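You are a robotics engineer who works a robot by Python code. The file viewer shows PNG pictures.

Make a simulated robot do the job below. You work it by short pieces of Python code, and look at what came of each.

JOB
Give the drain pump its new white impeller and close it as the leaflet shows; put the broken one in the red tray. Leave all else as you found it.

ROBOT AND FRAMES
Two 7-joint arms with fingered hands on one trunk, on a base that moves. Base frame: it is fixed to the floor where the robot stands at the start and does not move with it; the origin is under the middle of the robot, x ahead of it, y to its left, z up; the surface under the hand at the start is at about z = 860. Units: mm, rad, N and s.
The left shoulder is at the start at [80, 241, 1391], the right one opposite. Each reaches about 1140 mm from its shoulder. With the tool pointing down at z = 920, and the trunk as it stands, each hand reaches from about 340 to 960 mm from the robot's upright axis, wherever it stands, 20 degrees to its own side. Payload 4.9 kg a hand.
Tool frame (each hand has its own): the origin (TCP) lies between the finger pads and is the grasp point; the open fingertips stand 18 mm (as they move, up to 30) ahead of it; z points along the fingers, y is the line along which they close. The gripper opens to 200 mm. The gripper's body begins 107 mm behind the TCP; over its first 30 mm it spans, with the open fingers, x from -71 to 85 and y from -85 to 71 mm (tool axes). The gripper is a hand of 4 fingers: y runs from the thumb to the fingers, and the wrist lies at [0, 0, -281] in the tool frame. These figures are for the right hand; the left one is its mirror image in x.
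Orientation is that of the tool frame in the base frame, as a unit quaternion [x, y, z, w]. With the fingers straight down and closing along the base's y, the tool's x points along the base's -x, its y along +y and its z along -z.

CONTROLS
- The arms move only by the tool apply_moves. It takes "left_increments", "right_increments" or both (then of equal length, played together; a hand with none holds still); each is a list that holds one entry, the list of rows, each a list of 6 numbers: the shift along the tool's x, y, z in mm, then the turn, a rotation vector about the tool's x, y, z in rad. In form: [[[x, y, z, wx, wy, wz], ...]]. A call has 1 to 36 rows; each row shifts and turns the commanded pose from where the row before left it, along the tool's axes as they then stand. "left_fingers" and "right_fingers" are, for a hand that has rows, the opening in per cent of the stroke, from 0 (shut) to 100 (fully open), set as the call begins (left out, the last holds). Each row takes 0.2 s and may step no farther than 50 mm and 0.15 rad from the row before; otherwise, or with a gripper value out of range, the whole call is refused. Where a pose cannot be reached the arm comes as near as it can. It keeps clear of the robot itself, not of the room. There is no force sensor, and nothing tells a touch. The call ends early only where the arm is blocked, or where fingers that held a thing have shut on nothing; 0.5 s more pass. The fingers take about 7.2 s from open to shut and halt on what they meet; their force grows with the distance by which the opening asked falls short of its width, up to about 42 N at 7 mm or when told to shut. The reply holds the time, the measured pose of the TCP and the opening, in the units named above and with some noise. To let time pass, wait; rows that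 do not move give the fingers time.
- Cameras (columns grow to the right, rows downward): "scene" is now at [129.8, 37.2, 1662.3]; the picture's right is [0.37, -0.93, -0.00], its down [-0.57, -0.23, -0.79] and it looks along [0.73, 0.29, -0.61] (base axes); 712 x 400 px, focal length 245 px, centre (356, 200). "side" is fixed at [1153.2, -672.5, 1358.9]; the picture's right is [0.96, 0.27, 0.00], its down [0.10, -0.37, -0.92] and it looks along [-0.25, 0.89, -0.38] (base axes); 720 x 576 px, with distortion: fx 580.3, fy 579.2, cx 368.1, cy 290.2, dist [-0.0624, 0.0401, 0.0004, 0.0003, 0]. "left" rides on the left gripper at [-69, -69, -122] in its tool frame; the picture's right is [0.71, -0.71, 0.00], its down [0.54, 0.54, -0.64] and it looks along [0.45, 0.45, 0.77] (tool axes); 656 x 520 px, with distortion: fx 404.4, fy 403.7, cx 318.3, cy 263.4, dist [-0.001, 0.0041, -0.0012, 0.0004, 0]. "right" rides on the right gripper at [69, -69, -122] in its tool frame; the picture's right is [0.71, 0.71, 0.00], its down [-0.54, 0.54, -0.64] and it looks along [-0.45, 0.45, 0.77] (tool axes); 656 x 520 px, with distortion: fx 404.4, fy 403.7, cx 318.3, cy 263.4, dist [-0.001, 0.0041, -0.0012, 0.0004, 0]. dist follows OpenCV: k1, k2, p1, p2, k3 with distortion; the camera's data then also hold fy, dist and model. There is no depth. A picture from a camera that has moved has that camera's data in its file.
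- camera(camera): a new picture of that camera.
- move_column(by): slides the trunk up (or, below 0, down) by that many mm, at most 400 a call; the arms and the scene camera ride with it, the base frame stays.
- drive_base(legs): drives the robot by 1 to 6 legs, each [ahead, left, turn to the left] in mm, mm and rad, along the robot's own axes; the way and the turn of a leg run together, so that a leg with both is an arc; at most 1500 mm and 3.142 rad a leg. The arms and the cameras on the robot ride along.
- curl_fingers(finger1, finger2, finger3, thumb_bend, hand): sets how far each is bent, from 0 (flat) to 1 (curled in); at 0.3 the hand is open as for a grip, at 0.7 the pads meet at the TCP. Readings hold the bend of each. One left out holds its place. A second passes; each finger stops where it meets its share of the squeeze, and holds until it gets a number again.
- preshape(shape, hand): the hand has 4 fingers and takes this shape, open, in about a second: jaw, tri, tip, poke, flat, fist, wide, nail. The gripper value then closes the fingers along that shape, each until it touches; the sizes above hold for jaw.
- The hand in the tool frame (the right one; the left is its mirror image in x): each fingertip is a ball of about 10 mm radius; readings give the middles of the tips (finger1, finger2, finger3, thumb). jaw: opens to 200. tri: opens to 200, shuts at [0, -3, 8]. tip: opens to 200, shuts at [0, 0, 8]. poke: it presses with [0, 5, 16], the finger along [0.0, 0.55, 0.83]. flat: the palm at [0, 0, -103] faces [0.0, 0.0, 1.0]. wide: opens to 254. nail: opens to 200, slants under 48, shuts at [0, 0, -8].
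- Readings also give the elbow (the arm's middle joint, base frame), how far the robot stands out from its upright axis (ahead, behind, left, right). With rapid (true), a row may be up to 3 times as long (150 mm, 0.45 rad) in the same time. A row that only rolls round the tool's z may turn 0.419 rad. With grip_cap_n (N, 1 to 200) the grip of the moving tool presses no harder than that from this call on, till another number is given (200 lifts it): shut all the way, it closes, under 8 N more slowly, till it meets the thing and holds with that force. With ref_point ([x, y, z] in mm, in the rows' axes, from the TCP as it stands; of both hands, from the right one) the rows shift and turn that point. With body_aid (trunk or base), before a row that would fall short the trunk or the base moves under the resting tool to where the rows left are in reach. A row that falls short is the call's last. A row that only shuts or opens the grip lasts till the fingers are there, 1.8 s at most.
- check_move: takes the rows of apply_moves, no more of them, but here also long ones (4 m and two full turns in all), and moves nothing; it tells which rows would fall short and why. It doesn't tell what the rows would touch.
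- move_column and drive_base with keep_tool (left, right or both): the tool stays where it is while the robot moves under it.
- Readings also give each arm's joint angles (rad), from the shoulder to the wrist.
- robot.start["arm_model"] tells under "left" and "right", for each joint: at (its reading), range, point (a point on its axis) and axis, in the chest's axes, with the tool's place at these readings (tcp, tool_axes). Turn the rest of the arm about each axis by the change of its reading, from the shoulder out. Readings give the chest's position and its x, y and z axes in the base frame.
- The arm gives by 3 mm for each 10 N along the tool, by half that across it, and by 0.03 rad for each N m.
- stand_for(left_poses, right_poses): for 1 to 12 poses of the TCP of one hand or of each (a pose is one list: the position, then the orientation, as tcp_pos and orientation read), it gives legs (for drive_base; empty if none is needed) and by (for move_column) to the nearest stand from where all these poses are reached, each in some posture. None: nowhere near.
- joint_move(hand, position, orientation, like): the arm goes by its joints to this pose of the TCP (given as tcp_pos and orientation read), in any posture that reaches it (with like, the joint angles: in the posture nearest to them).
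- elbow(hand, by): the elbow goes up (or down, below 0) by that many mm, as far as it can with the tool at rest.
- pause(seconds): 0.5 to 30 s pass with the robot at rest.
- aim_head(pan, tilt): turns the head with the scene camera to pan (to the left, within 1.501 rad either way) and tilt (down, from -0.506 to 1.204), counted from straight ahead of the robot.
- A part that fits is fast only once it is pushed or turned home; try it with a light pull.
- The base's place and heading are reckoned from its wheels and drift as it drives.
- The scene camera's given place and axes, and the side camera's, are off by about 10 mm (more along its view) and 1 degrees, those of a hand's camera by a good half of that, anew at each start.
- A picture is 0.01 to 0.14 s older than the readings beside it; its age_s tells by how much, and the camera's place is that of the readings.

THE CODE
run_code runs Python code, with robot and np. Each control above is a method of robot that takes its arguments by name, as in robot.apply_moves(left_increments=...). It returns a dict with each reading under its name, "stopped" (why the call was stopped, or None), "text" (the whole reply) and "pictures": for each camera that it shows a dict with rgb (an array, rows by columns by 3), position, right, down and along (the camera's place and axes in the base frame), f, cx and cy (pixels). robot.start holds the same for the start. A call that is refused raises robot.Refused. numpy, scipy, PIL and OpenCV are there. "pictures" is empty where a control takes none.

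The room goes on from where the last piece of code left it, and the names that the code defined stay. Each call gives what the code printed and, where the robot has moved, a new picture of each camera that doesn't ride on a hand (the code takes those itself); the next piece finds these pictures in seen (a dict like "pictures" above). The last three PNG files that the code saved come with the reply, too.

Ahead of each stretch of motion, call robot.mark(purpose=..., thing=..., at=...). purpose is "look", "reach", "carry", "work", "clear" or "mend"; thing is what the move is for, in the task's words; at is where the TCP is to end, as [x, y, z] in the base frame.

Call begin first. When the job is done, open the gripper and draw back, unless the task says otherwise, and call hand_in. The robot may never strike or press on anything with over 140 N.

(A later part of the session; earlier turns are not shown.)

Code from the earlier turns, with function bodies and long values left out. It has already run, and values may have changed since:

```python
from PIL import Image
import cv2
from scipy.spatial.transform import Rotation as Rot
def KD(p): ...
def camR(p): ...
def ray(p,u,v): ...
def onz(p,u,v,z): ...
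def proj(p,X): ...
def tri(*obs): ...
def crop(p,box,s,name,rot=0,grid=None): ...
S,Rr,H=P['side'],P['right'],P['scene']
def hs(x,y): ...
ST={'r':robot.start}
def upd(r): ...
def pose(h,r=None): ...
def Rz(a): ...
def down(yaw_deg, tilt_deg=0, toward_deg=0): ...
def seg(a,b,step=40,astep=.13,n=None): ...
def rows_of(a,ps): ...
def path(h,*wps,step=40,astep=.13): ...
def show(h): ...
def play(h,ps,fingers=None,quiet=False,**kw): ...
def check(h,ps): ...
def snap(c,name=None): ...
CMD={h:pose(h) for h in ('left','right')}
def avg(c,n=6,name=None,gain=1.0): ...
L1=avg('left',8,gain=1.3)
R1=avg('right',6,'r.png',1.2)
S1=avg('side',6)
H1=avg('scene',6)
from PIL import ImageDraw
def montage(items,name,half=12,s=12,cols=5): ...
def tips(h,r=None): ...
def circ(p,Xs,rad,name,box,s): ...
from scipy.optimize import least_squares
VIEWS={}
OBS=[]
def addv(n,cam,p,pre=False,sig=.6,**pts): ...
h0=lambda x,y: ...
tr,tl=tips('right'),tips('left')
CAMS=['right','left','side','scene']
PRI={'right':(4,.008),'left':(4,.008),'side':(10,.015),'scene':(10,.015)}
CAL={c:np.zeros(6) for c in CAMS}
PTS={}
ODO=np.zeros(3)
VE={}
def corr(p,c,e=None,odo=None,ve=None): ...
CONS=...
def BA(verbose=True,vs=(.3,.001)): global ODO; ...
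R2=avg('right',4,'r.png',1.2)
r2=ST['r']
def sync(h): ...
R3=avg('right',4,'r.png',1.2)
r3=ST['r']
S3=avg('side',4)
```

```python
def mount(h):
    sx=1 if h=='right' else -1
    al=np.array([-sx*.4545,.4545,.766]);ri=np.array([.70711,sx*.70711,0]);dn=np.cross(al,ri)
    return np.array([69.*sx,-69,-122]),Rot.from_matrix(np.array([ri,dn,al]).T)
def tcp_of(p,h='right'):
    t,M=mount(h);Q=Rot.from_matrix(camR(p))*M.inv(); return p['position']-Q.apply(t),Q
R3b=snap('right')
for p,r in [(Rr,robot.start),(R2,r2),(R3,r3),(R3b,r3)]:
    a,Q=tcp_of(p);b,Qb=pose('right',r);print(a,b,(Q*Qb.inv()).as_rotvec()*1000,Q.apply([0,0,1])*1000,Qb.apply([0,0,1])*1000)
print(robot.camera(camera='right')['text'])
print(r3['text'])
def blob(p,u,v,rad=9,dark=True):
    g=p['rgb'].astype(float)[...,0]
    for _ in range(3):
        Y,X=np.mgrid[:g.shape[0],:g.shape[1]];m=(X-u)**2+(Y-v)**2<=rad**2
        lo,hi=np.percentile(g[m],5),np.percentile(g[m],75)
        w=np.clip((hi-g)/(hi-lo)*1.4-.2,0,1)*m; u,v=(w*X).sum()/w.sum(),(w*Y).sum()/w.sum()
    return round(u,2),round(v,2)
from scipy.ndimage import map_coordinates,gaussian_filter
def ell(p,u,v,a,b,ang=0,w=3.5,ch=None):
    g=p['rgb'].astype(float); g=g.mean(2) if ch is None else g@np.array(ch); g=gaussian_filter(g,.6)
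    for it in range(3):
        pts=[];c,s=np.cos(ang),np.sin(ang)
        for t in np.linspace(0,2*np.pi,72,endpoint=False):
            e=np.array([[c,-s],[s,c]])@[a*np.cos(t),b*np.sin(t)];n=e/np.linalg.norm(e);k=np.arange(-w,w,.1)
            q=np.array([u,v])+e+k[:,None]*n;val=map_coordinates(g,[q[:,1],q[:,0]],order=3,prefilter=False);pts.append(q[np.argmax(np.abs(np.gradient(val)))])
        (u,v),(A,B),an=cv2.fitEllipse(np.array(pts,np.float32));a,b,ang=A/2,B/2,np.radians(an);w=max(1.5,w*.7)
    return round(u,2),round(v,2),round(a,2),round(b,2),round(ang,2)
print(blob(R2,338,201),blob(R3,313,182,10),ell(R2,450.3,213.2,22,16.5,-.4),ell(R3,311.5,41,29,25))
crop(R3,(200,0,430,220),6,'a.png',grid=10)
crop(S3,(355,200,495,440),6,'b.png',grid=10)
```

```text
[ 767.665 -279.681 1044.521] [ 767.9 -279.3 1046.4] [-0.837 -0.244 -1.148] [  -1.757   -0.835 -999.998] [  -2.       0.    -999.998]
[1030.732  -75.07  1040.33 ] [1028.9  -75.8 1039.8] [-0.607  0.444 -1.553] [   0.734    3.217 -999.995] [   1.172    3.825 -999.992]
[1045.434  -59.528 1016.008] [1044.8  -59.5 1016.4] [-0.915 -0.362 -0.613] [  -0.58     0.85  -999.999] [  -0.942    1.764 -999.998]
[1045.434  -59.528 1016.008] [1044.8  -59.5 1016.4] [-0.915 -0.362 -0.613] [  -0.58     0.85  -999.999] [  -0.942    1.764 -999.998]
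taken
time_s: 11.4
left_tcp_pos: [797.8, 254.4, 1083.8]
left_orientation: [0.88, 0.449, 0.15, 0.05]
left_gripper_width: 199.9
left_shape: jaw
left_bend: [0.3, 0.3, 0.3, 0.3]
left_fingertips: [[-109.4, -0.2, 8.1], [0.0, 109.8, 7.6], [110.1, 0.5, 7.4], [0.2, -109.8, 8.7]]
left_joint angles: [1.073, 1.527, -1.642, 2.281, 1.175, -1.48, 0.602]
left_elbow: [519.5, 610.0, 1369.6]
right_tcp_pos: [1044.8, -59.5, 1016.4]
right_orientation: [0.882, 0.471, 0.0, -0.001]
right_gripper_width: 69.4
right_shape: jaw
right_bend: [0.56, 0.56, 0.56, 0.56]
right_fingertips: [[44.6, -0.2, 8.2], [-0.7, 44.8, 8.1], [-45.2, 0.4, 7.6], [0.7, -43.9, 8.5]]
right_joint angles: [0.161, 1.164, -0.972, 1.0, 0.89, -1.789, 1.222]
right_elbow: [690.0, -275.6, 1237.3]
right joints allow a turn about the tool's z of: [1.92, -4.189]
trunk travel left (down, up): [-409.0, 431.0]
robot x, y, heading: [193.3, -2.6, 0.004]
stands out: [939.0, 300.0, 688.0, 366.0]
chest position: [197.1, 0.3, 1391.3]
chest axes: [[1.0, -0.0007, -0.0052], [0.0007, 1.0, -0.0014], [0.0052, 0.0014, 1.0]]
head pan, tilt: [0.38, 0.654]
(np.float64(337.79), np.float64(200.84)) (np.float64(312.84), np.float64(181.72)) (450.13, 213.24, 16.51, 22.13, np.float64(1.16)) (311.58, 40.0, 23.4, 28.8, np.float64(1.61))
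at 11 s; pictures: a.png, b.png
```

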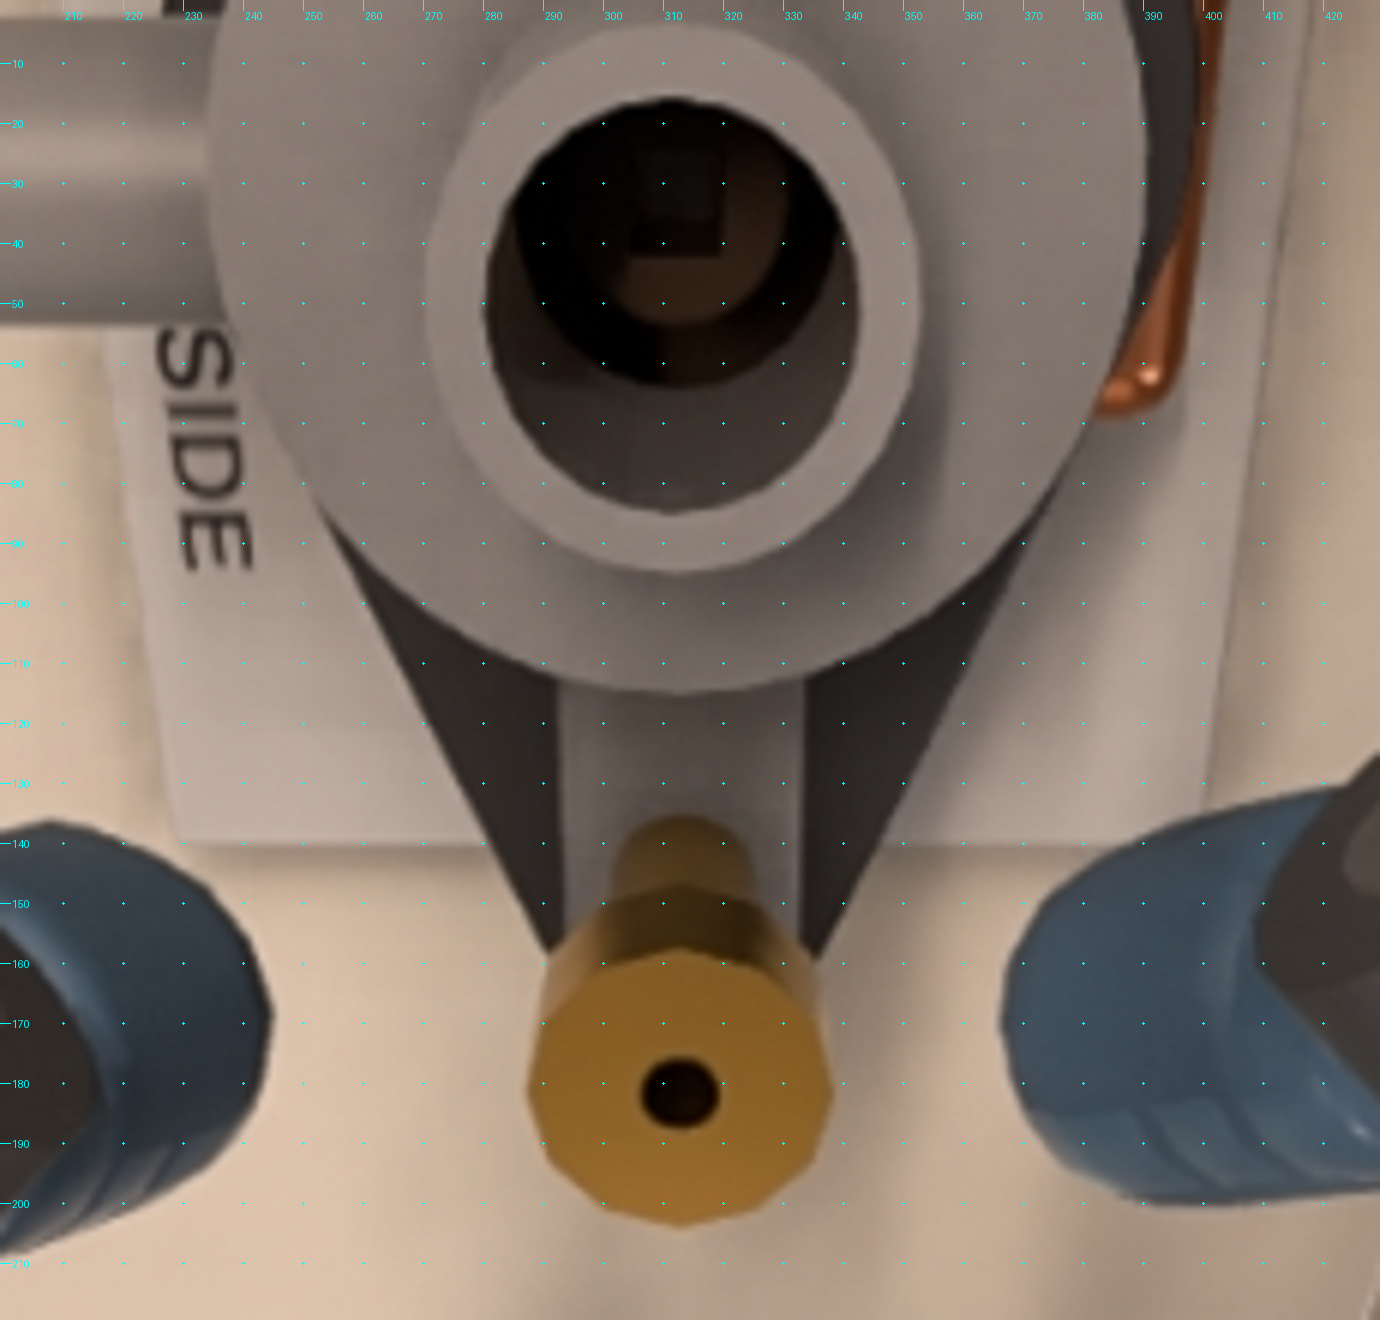

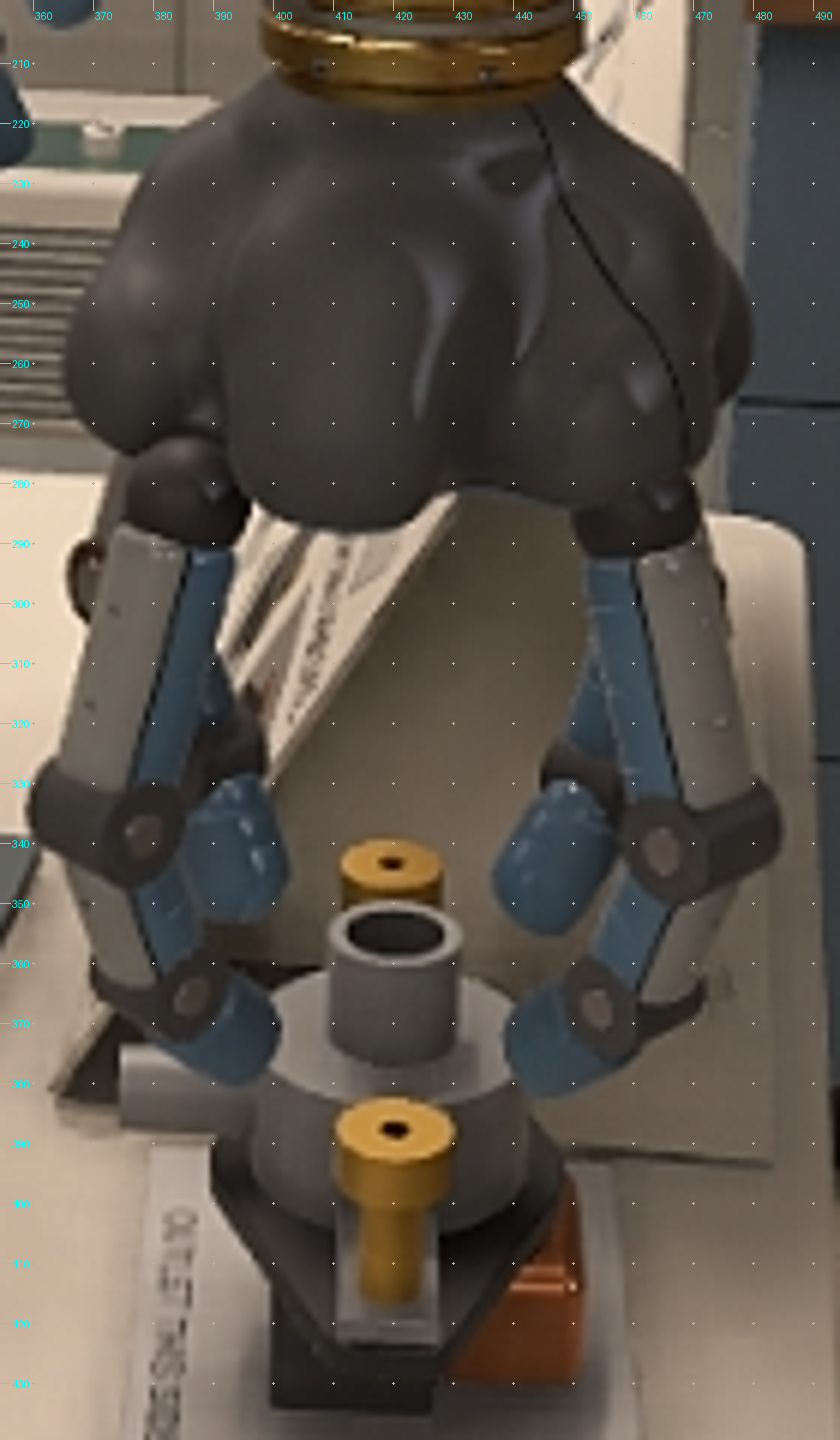

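```python
print(ell(R3,311.5,49,41.3,45.5,w=2.5))
addv('R2','right',R2,sig=.4,nutR=(337.8,200.85),inlet=(449.9,213.7),pNR=(304.2,45,1),pNL=(546.3,44,1),pFR=(308,201.7,1))
addv('R3','right',R3,sig=.4,nutR=(312.85,181.7),inlet=(311.6,52,.7),pNR=(228.8,140.3,1),pFR=(399.7,140.2,1),matFR=(130.5,266.5,2))
tr=tips('right',r3);a,Q=tcp_of(R3);tr=a+Q.apply([[44.8,0,8],[0,44.8,8],[-44.8,0,8],[0,-44.8,8]])
BA()
circ(corr(R3,'right',ve=VE['R3']),tr,10,'a.png',(140,100,500,380),4)
circ(corr(S3,'side'),tr,10,'b.png',(355,280,495,440),7)
def capfit(p,c,tc,Q,u,v,fdir,w=11):
    o,d=ray(corr(p,c),u,v);o=Q.inv().apply(o-tc);d=Q.inv().apply(d);f=np.array(fdir,float);n=np.cross([0,0,1],f)
    ww=w*np.sign(o@n);X=o+d*(ww-o@n)/(d@n);return np.array([X@f,X[2]]).round(1)
print([Q.apply(f).round(2) for f in ([1,0,0],[0,1,0],[-1,0,0])])
for w in (10,12,14):
  print(w,'S3',[capfit(S3,'side',a,Q,u,v,[0,1,0],w) for u,v in [(378.5,337.8),(385.8,365.3)]],[capfit(S3,'side',a,Q,u,v,[-1,0,0],w) for u,v in [(378.5,337.8),(385.8,365.3)]],[capfit(S3,'side',a,Q,u,v,[0,1,0],w) for u,v in [(464.7,340.2),(453.8,367)]])
  print('R3',[capfit(R3,'right',a,Q,u,v,[0,-1,0],w) for u,v in [(42,162),(187,164)]],[capfit(R3,'right',a,Q,u,v,[1,0,0],w) for u,v in [(537,167),(435,137)]])
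a2,Q2=tcp_of(R2);print('R2',[capfit(R2,'right',a2,Q2,u,v,[1,0,0],12) for u,v in [(603,142),(491,98)]])
a1,Q1=tcp_of(R1);print('R1',[capfit(R1,'right',a1,Q1,u,v,[1,0,0],12) for u,v in [(645,128),(602,22)]],[capfit(S1,'side',a1,Q1,140+u/3.5,170+v/3.5,[-1,0,0],w) for u,v,w in [(690,550,0),(823,787,12),(879,933,11)]])
print({k:v.round(4) for k,v in VE.items()})
```

```text
(311.55, 49.08, 41.37, 45.79, np.float64(3.08))
cost 42.493497488344225 115
right [ 5.57  -2.137 -1.399] [-1.087 -0.966 -1.021] sd [0.7 0.7 1. ] [1.9 2.4 2.5]
left [-5.454  2.681 -6.46 ] [-5.93  -2.643 -4.458] sd [1.8 2.  1.9] [6.3 5.5 4.5]
side [-1.888 -2.757 -6.528] [-7.863  4.32   5.825] sd [2.3 1.9 2. ] [2.3 3.  2.6]
scene [ 7.191 -5.881  9.003] [ 1.25  24.771 16.776] sd [7.4 6.1 4.1] [6.  7.  4.8]
imp [740.6  14.2 892.8] [1.1 1.5 1.4]
inlet [1035.8    4.3  977.2] [0.5 0.6 0.9]
leafBR [927.7  93.2 863.9] [1.3 1.3 1.5]
leafTR [1076.9  108.3 1125. ] [1.6 2.3 1.7]
matFL [886.8 228.5 867.4] [1.2 1.1 1.1]
matFR [ 915.1 -218.6  867.3] [0.7 0.7 1.1]
matNL [687.7 214.6 867.3] [1.8 2.  1.1]
matNR [ 716.8 -232.3  867.3] [1.3 1.1 1.1]
nutL [1024.1   62.9  963.1] [0.7 0.9 0.9]
nutR [1047.3  -54.5  963.1] [0.4 0.4 0.9]
pFR [1108.8  -62.6  867. ] [0.6 0.6 1. ]
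pNL [962.7  69.9 867. ] [0.8 1.  1. ]
pNR [992.7 -85.5 867. ] [0.6 0.6 1. ]
[array([0.56, 0.83, 0.  ]), array([ 0.83, -0.56, -0.  ]), array([-0.56, -0.83, -0.  ])]
10 S3 [array([-64.8,   1.2]), array([-50.3,  35.9])] [array([ 76.6, -51.3]), array([ 65.3, -12.1])] [array([ 76.4, -51.6]), array([ 63.5, -12.2])]
R3 [array([ 80.1, -47.1]), array([ 56.1, -13.5])] [array([ 79.1, -47.8]), array([65.1, -9.2])]
12 S3 [array([-62.5,  -0.3]), array([-48.1,  34.1])] [array([ 78.4, -52.7]), array([ 67.2, -13.7])] [array([ 78. , -52.9]), array([ 65.2, -13.7])]
R3 [array([ 79.7, -49.4]), array([ 56.5, -16.9])] [array([ 79. , -50.4]), array([ 65.4, -13.2])]
14 S3 [array([-60.3,  -1.9]), array([-45.9,  32.4])] [array([ 80.2, -54.1]), array([ 69. , -15.3])] [array([ 79.6, -54.3]), array([ 66.9, -15.2])]
R3 [array([ 79.3, -51.7]), array([ 56.8, -20.2])] [array([ 78.8, -53. ]), array([ 65.8, -17.1])]
R2 [array([ 88.8, -55. ]), array([ 81.6, -16.1])]
R1 [array([ 93.9, -57.9]), array([106.2, -21. ])] [array([  58.3, -108.5]), array([ 93.4, -57.6]), array([107. , -18.2])]
{'R0': array([-0.001,  0.048,  0.097,  0.   , -0.001,  0.   ]), 'R1': array([ 0.194, -0.154, -0.013, -0.   , -0.   , -0.001]), 'L1': array([-0.012, -0.028,  0.027, -0.   , -0.   ,  0.   ]), 'H1': array([ 0.022,  0.051,  0.008,  0.   , -0.   ,  0.   ]), 'H0': array([-0.012, -0.054, -0.009, -0.   ,  0.   , -0.001]), 'R2': array([-0.252,  0.152, -0.128,  0.   ,  0.001,  0.   ]), 'R3': array([ 0.063, -0.121,  0.04 , -0.   , -0.   ,  0.   ])}
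at 11 s; pictures: a.png, b.png
```

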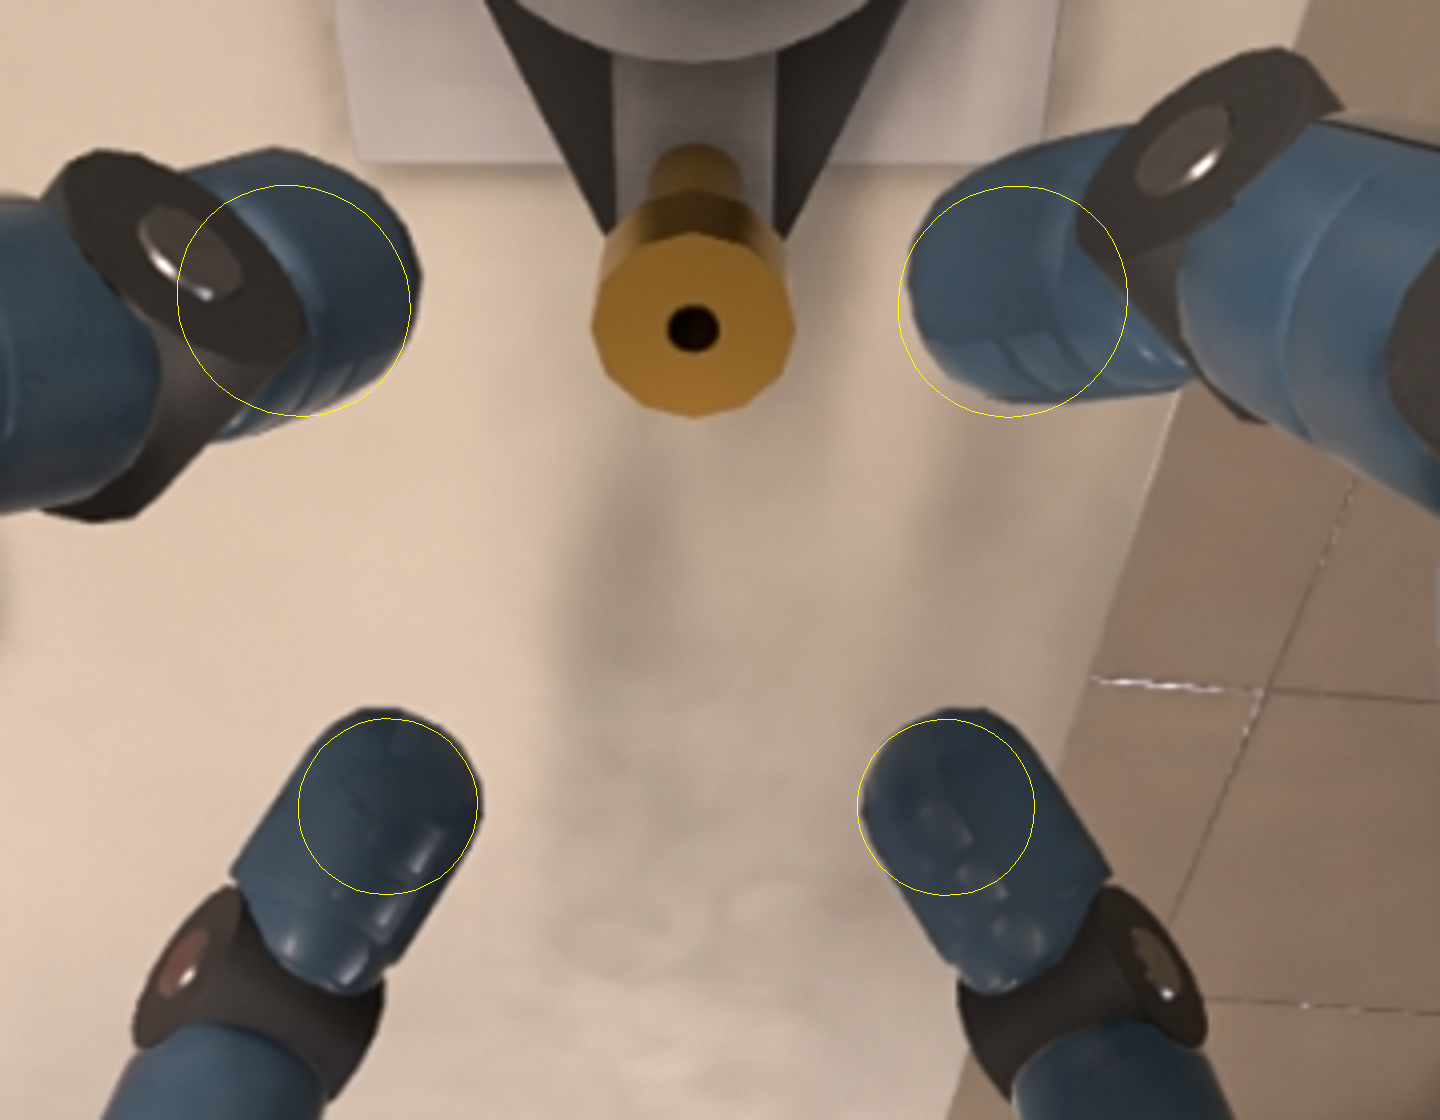

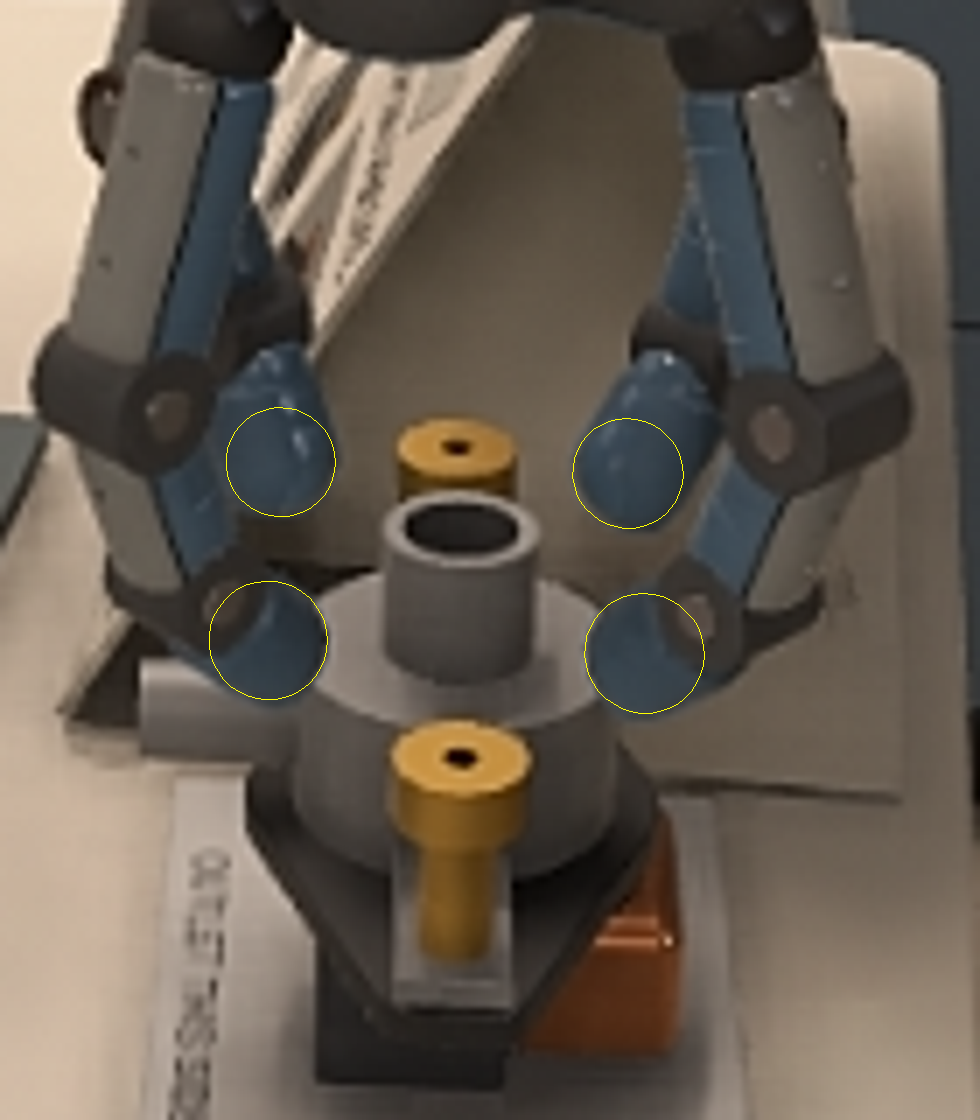

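```python
def ring(c,r,z=None,n=48):
    t=np.linspace(0,2*np.pi,n+1);return np.c_[c[0]+r*np.cos(t),c[1]+r*np.sin(t),np.full(n+1,c[2] if z is None else z)]
def over(p,curves,name,box,s,rot=0,gain=1):
    im=Image.fromarray(np.clip(p['rgb']*float(gain),0,255).astype(np.uint8)).crop(box); im=im.resize((int(im.width*s),int(im.height*s)),Image.BICUBIC); d=ImageDraw.Draw(im)
    for i,C in enumerate(curves):
        d.line([((u+.5-box[0])*s,(w+.5-box[1])*s) for u,w in proj(p,C)],fill=['yellow','cyan','magenta','lime'][i%4])
    if rot: im=im.rotate(rot,expand=True)
    if name: im.save(name)
    return im
def cv(n): c,p,pre=VIEWS[n]; return corr(p,c,odo=ODO if pre else None,ve=VE.get(n))
def model():
    I,N,NL=PTS['inlet'],PTS['nutR'],PTS['nutL'];z=N[2]
    return [ring(I,14.5),ring(I,31,z-11),ring(I,31,z-47),ring(I,14.5,z-11)]+[c for n in (N,NL) for c in (ring(n,12.2),ring(n,12.2,z-13),ring(n,6.5,z-42),ring(n,3))]
over(cv('R2'),model(),'a.png',(290,100,560,250),5.5)
over(cv('S'),model(),'b.png',(370,330,470,440),10)
over(cv('R0'),model(),'c.png',(255,400,385,500),10)
```

```text
at 11 s; pictures: a.png, b.png, c.png
```

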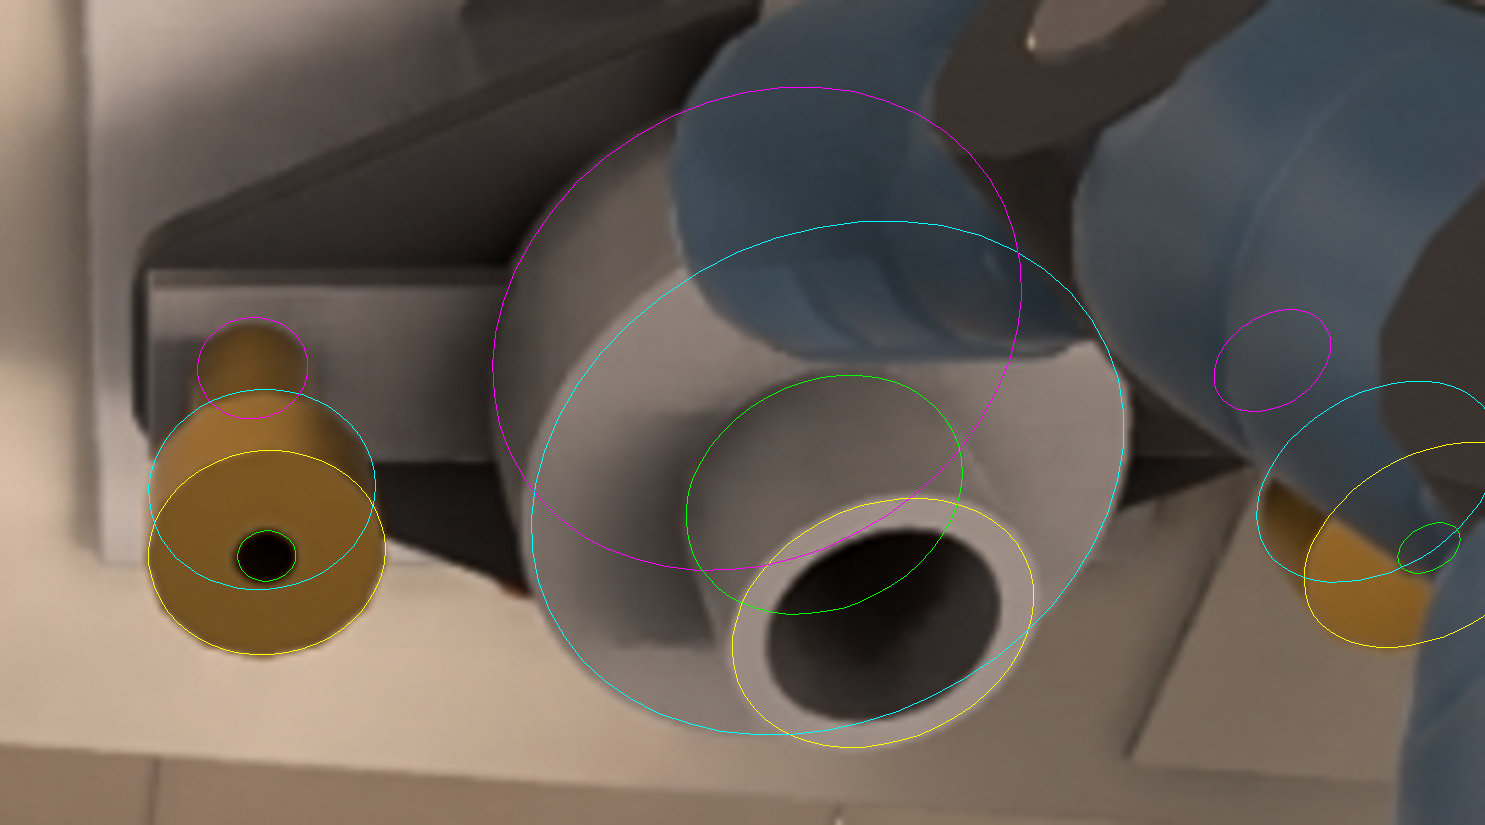

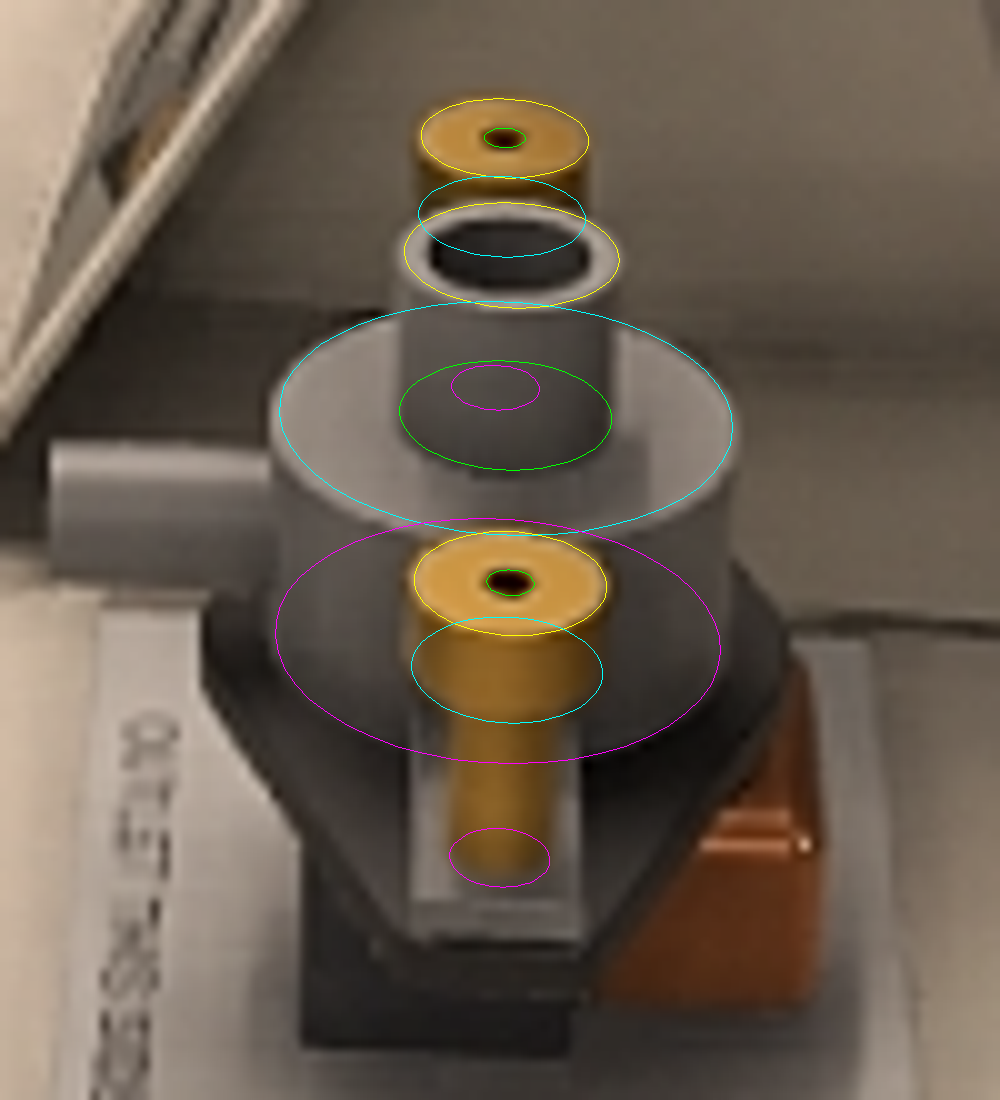

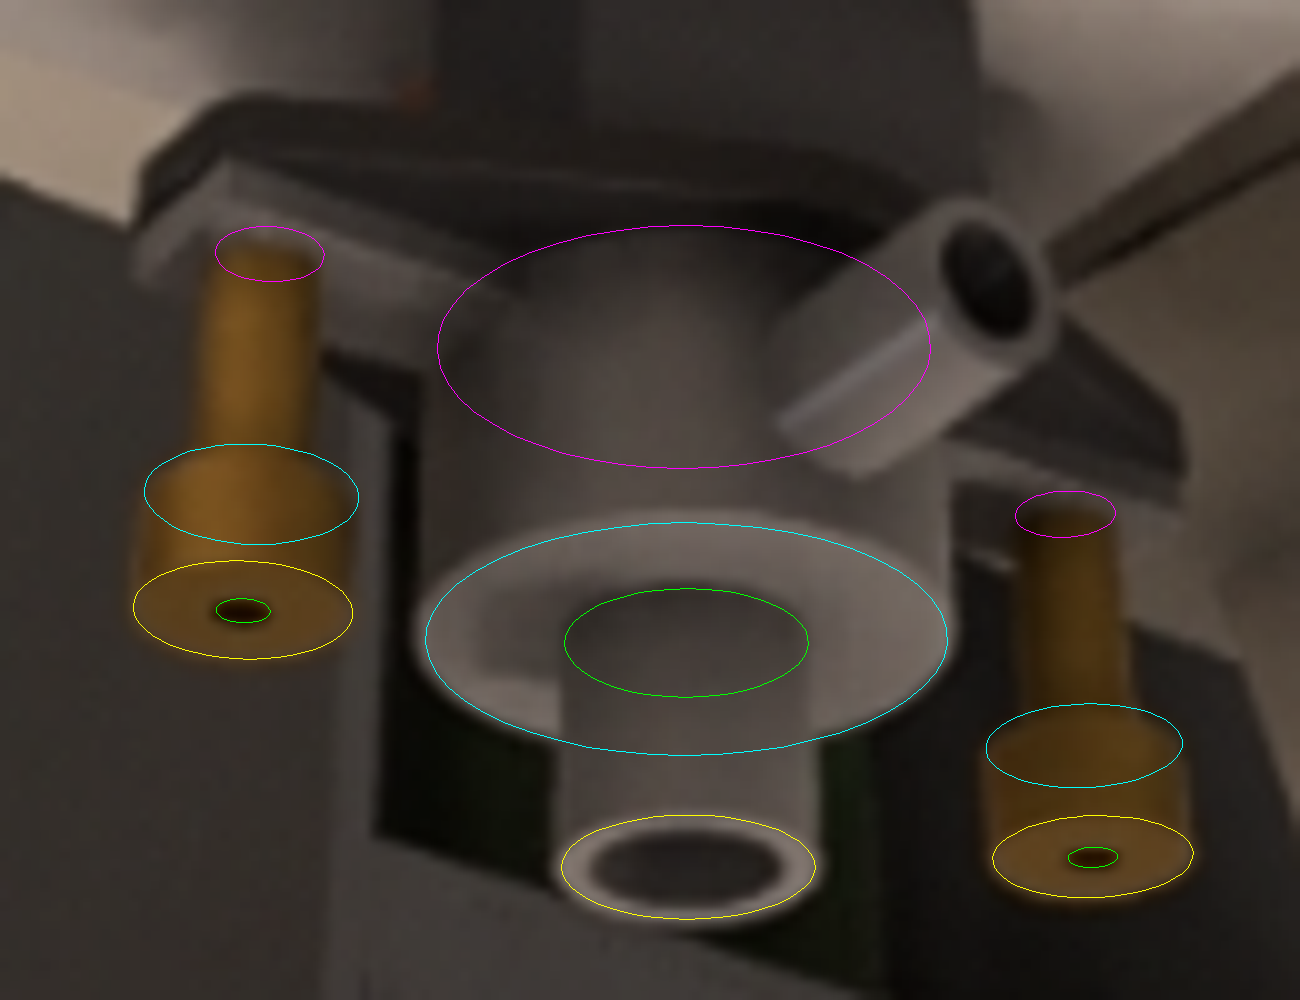

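```python
def ease(a,b,step=40,astep=.14,nmin=2):
    d=np.linalg.norm(b[0]-a[0]); w=(a[1].inv()*b[1]).as_rotvec()
    n=nmin
    while True:
        v=np.minimum(np.minimum(np.arange(1,n+1)/2,np.arange(n,0,-1)/3),1); v=v/v.sum()
        if v.max()*d<=step and v.max()*np.linalg.norm(w)<=astep: break
        n+=1
    return [(a[0]+(b[0]-a[0])*s,a[1]*Rot.from_rotvec(w*s)) for s in np.cumsum(v)]
def go(h,p,R=None,step=40,astep=.145,hold=0,**kw):
    b=(np.array(p,float),R if R is not None else CMD[h][1])
    return play(h,ease(CMD[h],b,step,astep)+[b]*hold,**kw)
def look(name=None,h='right',n=3,gain=1.25):
    p=avg(h,n,name,gain);a,Q=tcp_of(p,h);p['tcp']=(a,Q);p['tips']=np.array(ST['r'][h+'_fingertips'])
    print('pic tcp',a.round(2),'err',(a-CMD[h][0]).round(2),'rerr',((Q*CMD[h][1].inv()).as_rotvec()*1000).round(1));return p
CMD['right']=(CMD['right'][0]+[0,-1,-3],CMD['right'][1])
go('right',[1047.3,-54.5,1000],down(-214),fingers=20)
R4=look('r.png'); print(ST['r']['right_fingertips'])
print(proj(corr(R4,'right'),[PTS[k] for k in ('nutR','inlet','nutL','pFR','pNR','matFR','matNR','imp')]))
```

```text
right t 14.4 pos [1046.7  -55.1  999.6] err [-0.6 -0.6 -0.4] rerr [ 0.    -0.    -0.003] w 38.5 q [0.079, 1.075, -0.75, 0.977, 0.67, -1.836, 2.716]
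pic tcp [1044.67  -54.69 1000.01] err [-2.63 -0.19  0.01] rerr [ 1.6  1.4 -3.5]
[[29.6, -0.1, 8.4], [0.3, 29.0, 7.4], [-28.7, -0.7, 7.4], [0.5, -28.7, 7.4]]
[[307.425 203.043]
 [167.162 220.697]
 [ 45.632 203.886]
 [345.619  15.71 ]
 [339.526 203.462]
 [466.051 301.306]
 [407.781 416.094]
 [194.764 403.51 ]]
at 14 s; pictures: scene, side, r.png
```

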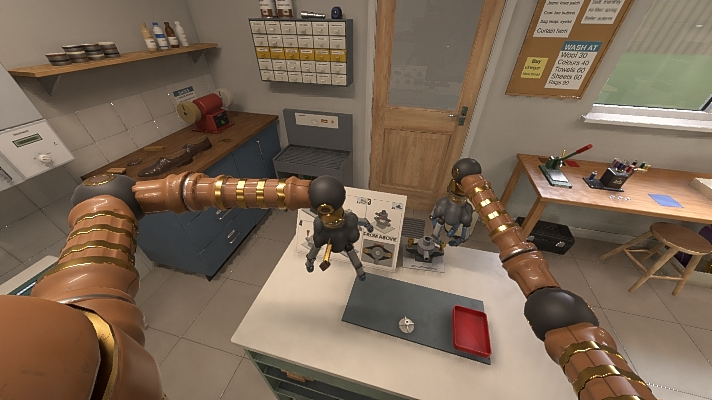

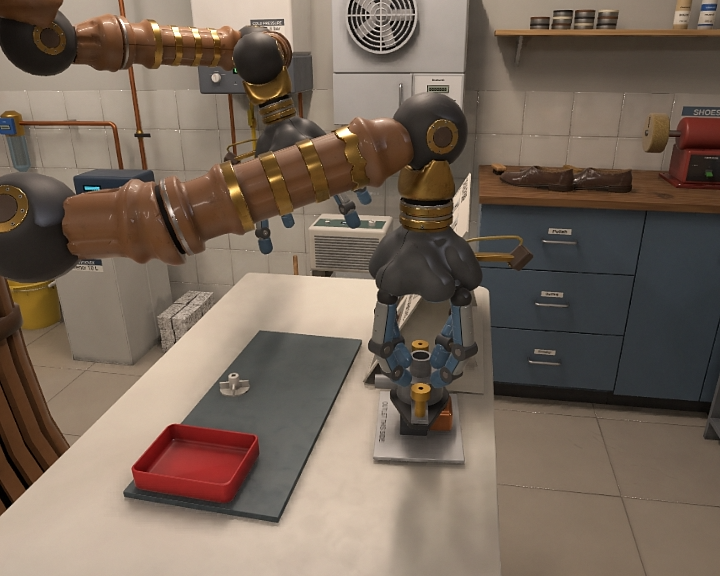

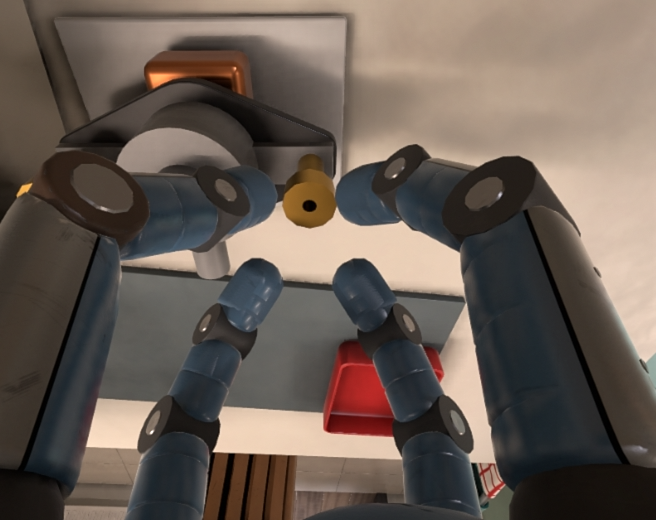

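```python
def fuse(p,r,h='right'):
    a,Q=tcp_of(p,h);b,Qb=pose(h,r);t,M=mount(h)
    Qm=Rot.from_rotvec((Qb*Q.inv()).as_rotvec()*.4)*Q;m=(a+b)/2;R=(Qm*M).as_matrix()
    q=dict(p);q.update(position=m+Qm.apply(t),right=R[:,0],down=R[:,1],along=R[:,2],tcp=(m,Qm),tips=np.array(r[h+'_fingertips']));return q
def look(name=None,h='right',n=3,gain=1.25):
    p=fuse(avg(h,n,name,gain),ST['r'],h);a,Q=p['tcp'];p['cmd']=CMD[h]
    print('tcp',a.round(2),'err',(a-CMD[h][0]).round(2),'rerr',((Q*CMD[h][1].inv()).as_rotvec()*1000).round(1));return p
R2=fuse(R2,r2);R3=fuse(R3,r3);r4=ST['r'];R4=fuse(R4,r4)
addv('R2','right',R2);addv('R3','right',R3);addv('R0','right',fuse(Rr,robot.start),True)
b=blob(R4,310,206,11);print(b)
addv('R4','right',R4,sig=.4,nutR=b,pFR=(346.5,17,1),matFR=(466.5,302,1.5))
montage([('pFR',R4,346.5,17),('matFR',R4,466.5,302),('pFL',R4,54,17),('matFR',R3,130.5,266.5)],'a.png')
BA(vs=(.55,.001))
a,Q=R4['tcp']
print([capfit(R4,'right',a,Q,u,v,[0,-1,0],12) for u,v in [(102,187),(225,190)]],[capfit(R4,'right',a,Q,u,v,[1,0,0],12) for u,v in [(484,191),(396,169)]])
```

```text
(np.float64(309.1), np.float64(205.46))
cost 36.62874718093833 121
right [ 4.594 -1.407 -0.52 ] [ 0.16   1.65  -2.303] sd [0.6 0.7 1. ] [1.8 2.3 2.5]
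left [-5.191  2.725 -6.764] [-5.28  -4.634 -6.024] sd [1.9 2.  1.9] [6.2 5.6 4.5]
side [-1.454 -2.173 -5.562] [-7.309  3.059  5.151] sd [2.2 1.9 2.1] [2.3 2.9 2.6]
scene [ 9.314 -5.505  9.71 ] [ 1.09  23.067 15.859] sd [7.5 6.1 4.2] [6.  7.2 4.8]
imp [740.6  13.2 893.5] [1.1 1.5 1.4]
inlet [1035.1    3.3  977.6] [0.5 0.5 0.9]
leafBR [927.2  92.4 864.4] [1.2 1.2 1.5]
leafTR [1076.2  107.5 1125. ] [1.6 2.3 1.6]
matFL [886.2 227.7 867.9] [1.1 1.1 1. ]
matFR [ 915.5 -219.   867.9] [0.6 0.6 1. ]
matNL [687.7 213.1 867.8] [1.8 2.  1.1]
matNR [ 717.4 -233.   867.9] [1.3 1.1 1.1]
nutL [1023.5   61.8  963.6] [0.7 0.9 0.9]
nutR [1046.8  -55.2  963.6] [0.4 0.4 0.8]
pFR [1108.3  -62.9  867.5] [0.5 0.5 1. ]
pNL [962.2  69.  867.5] [0.8 0.9 1. ]
pNR [992.5 -86.  867.6] [0.5 0.5 1. ]
[array([ 68.8, -47.1]), array([ 43.8, -17.3])] [array([ 67.6, -46.9]), array([ 50.7, -13.4])]
at 14 s; pictures: a.png
```

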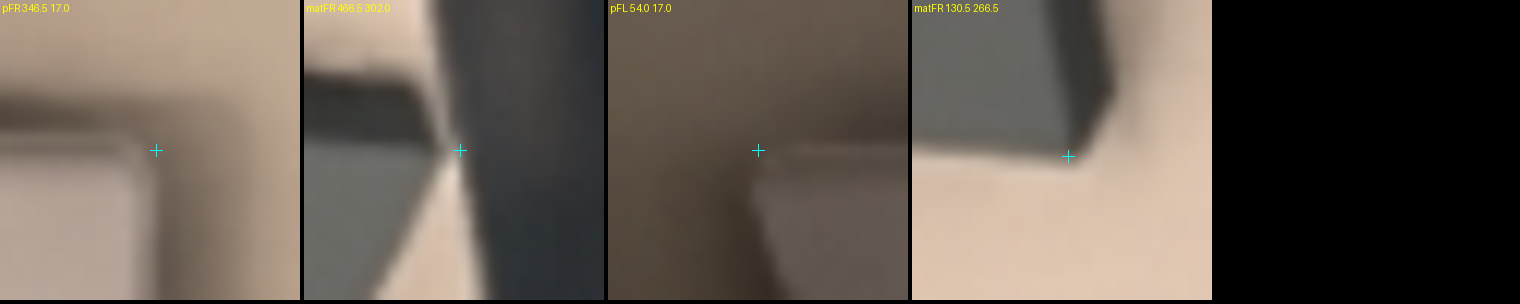

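```python
addv('R4','right',R4,pFR=(346,17.5,1),matFR=(464.8,302.3,.8));addv('R3','right',R3,matFR=(131.5,267.3,.8))
CMD['right']=(CMD['right'][0]+[-1.3,-.4,-.2],CMD['right'][1])
go('right',[1046.8,-55.2,968],step=12)
G0=look(); 
play('right',[CMD['right']],fingers=0,grip_cap_n=15)
G1=look('r.png');print(ST['r']['right_fingertips']); SG1=avg('side',4)
crop(SG1,(360,320,480,440),8,'a.png',grid=10)
print(blob(G0,308,255,12),blob(G1,308,255,12))
```

```text
right t 15.7 pos [1046.6  -54.7  968.5] err [-0.2  0.5  0.5] rerr [ 0.    -0.    -0.003] w 38.5 q [0.07, 1.049, -0.75, 0.942, 0.651, -1.787, 2.697]
tcp [1045.85  -54.48  968.09] err [-0.95  0.72  0.09] rerr [-0.1  1.1 -1.2]
right t 16.8 pos [1046.7  -54.3  967.7] err [-0.1  0.9 -0.3] rerr [ 0.    -0.    -0.003] w 19.0 q [0.068, 1.047, -0.75, 0.941, 0.649, -1.785, 2.697]
tcp [1046.69  -53.73  966.98] err [-0.11  1.47 -1.02] rerr [-1.  -0.4 -2.2]
[[19.5, 0.2, 8.0], [-0.4, 19.8, 8.8], [-18.9, 0.2, 8.3], [0.0, -18.6, 8.1]]
(np.float64(308.29), np.float64(248.78)) (np.float64(308.59), np.float64(251.13))
at 17 s; pictures: scene, side, r.png, a.png
```

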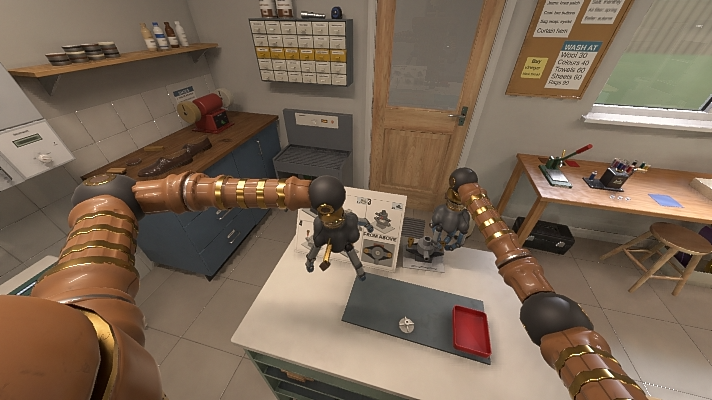

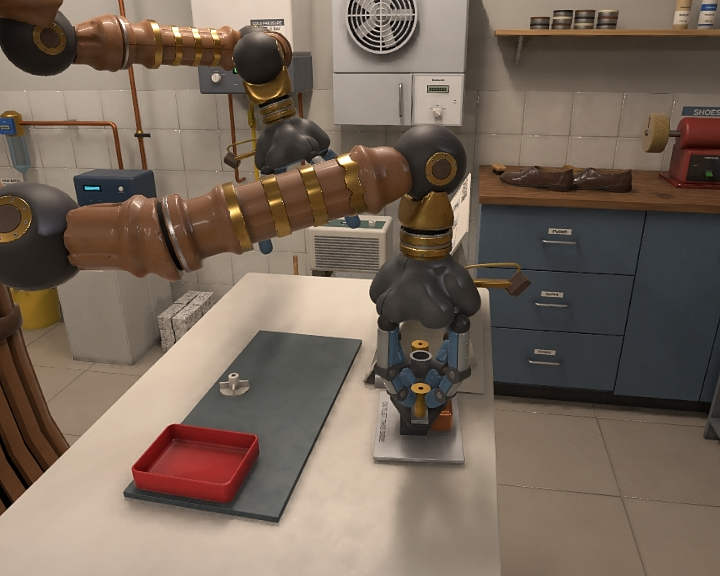

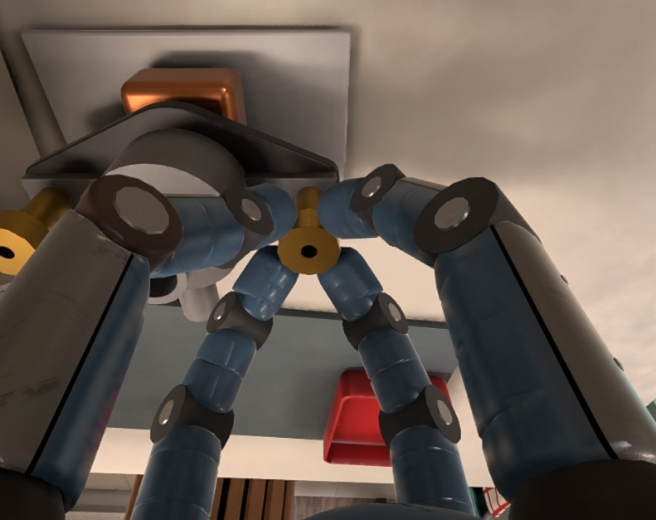

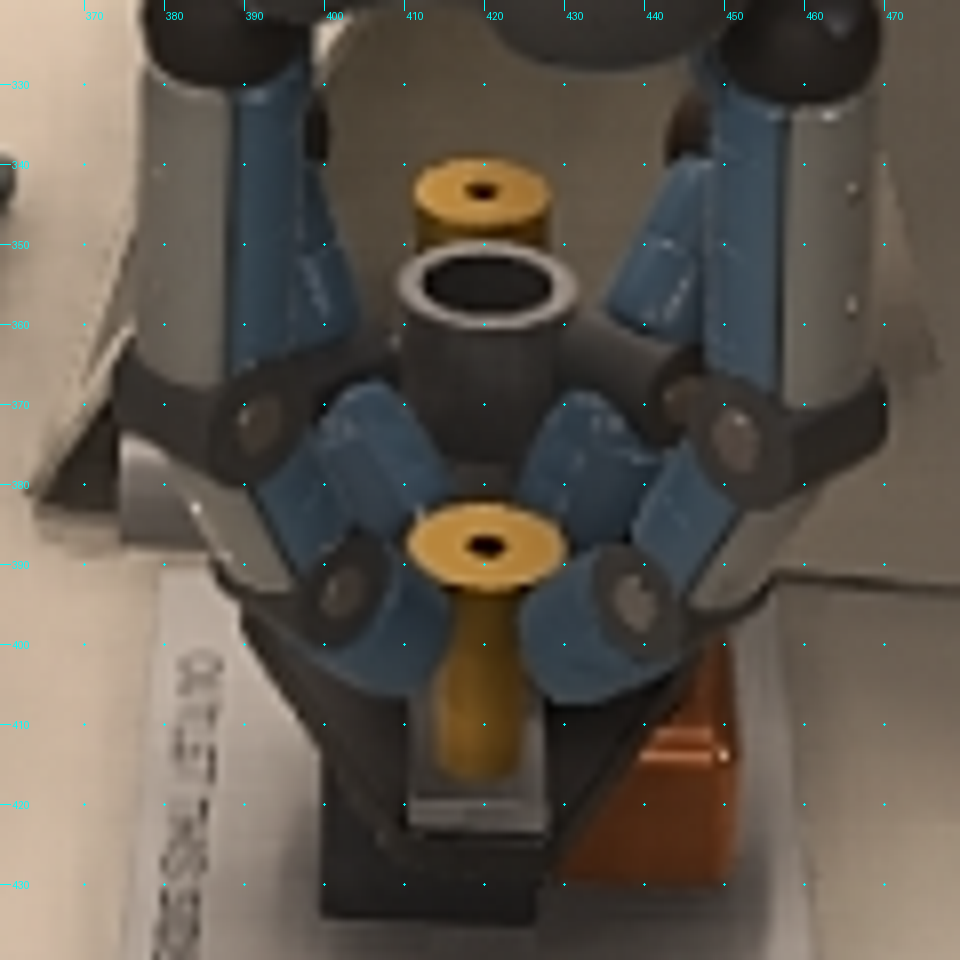

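```python
def nutz(p,N,z0=None):
    q=corr(p,'side');X=np.array(N,float)
    if z0 is not None: X[2]=z0
    u,v=proj(q,X)[0];u,v=blob(p,u,v,3.6);o,d=ray(q,u,v);n=np.array([d[0],d[1],0]);Y=o+d*((X-o)@n)/(d@n);return (Y-N).round(2)
NR=PTS['nutR'].copy();NL=PTS['nutL'].copy()
print(nutz(S3,NR),nutz(SG1,NR))
robot.mark(purpose='work',thing='right thumb nut',at=[1046.8,-55.2,969.5])
go('right',[1046.8,-55.4,969.5],down(-124),astep=.2)
G2=look('r.png');print(ST['r']['right_fingertips']); SG2=avg('side',4)
print(nutz(SG2,NR),blob(G2,308,251,12))
crop(SG2,(360,320,480,440),8,'a.png',grid=10)
montage([('g0',G0,308,240),('g1',G1,308,240),('g2',G2,308,240)],'b.png',half=60,s=4,cols=3)
```

```text
[-0.05 -0.01 -0.16] [-0.06 -0.01 -0.16]
right t 19.3 pos [1047.3  -55.2  966. ] err [ 0.5  0.2 -3.5] rerr [0.002 0.001 0.001] w 19.5 q [0.138, 1.124, -0.983, 0.935, 0.86, -1.712, 1.197]
tcp [1047.52  -55.06  965.92] err [ 0.72  0.34 -3.58] rerr [2.  1.7 0.2]
[[19.3, -0.2, 8.3], [-0.2, 20.0, 8.5], [-17.8, 0.7, 7.7], [-0.3, -18.6, 7.7]]
[ 1.57  0.26 -0.09] (np.float64(308.59), np.float64(251.59))
at 19 s; pictures: scene, side, r.png, a.png, b.png
```

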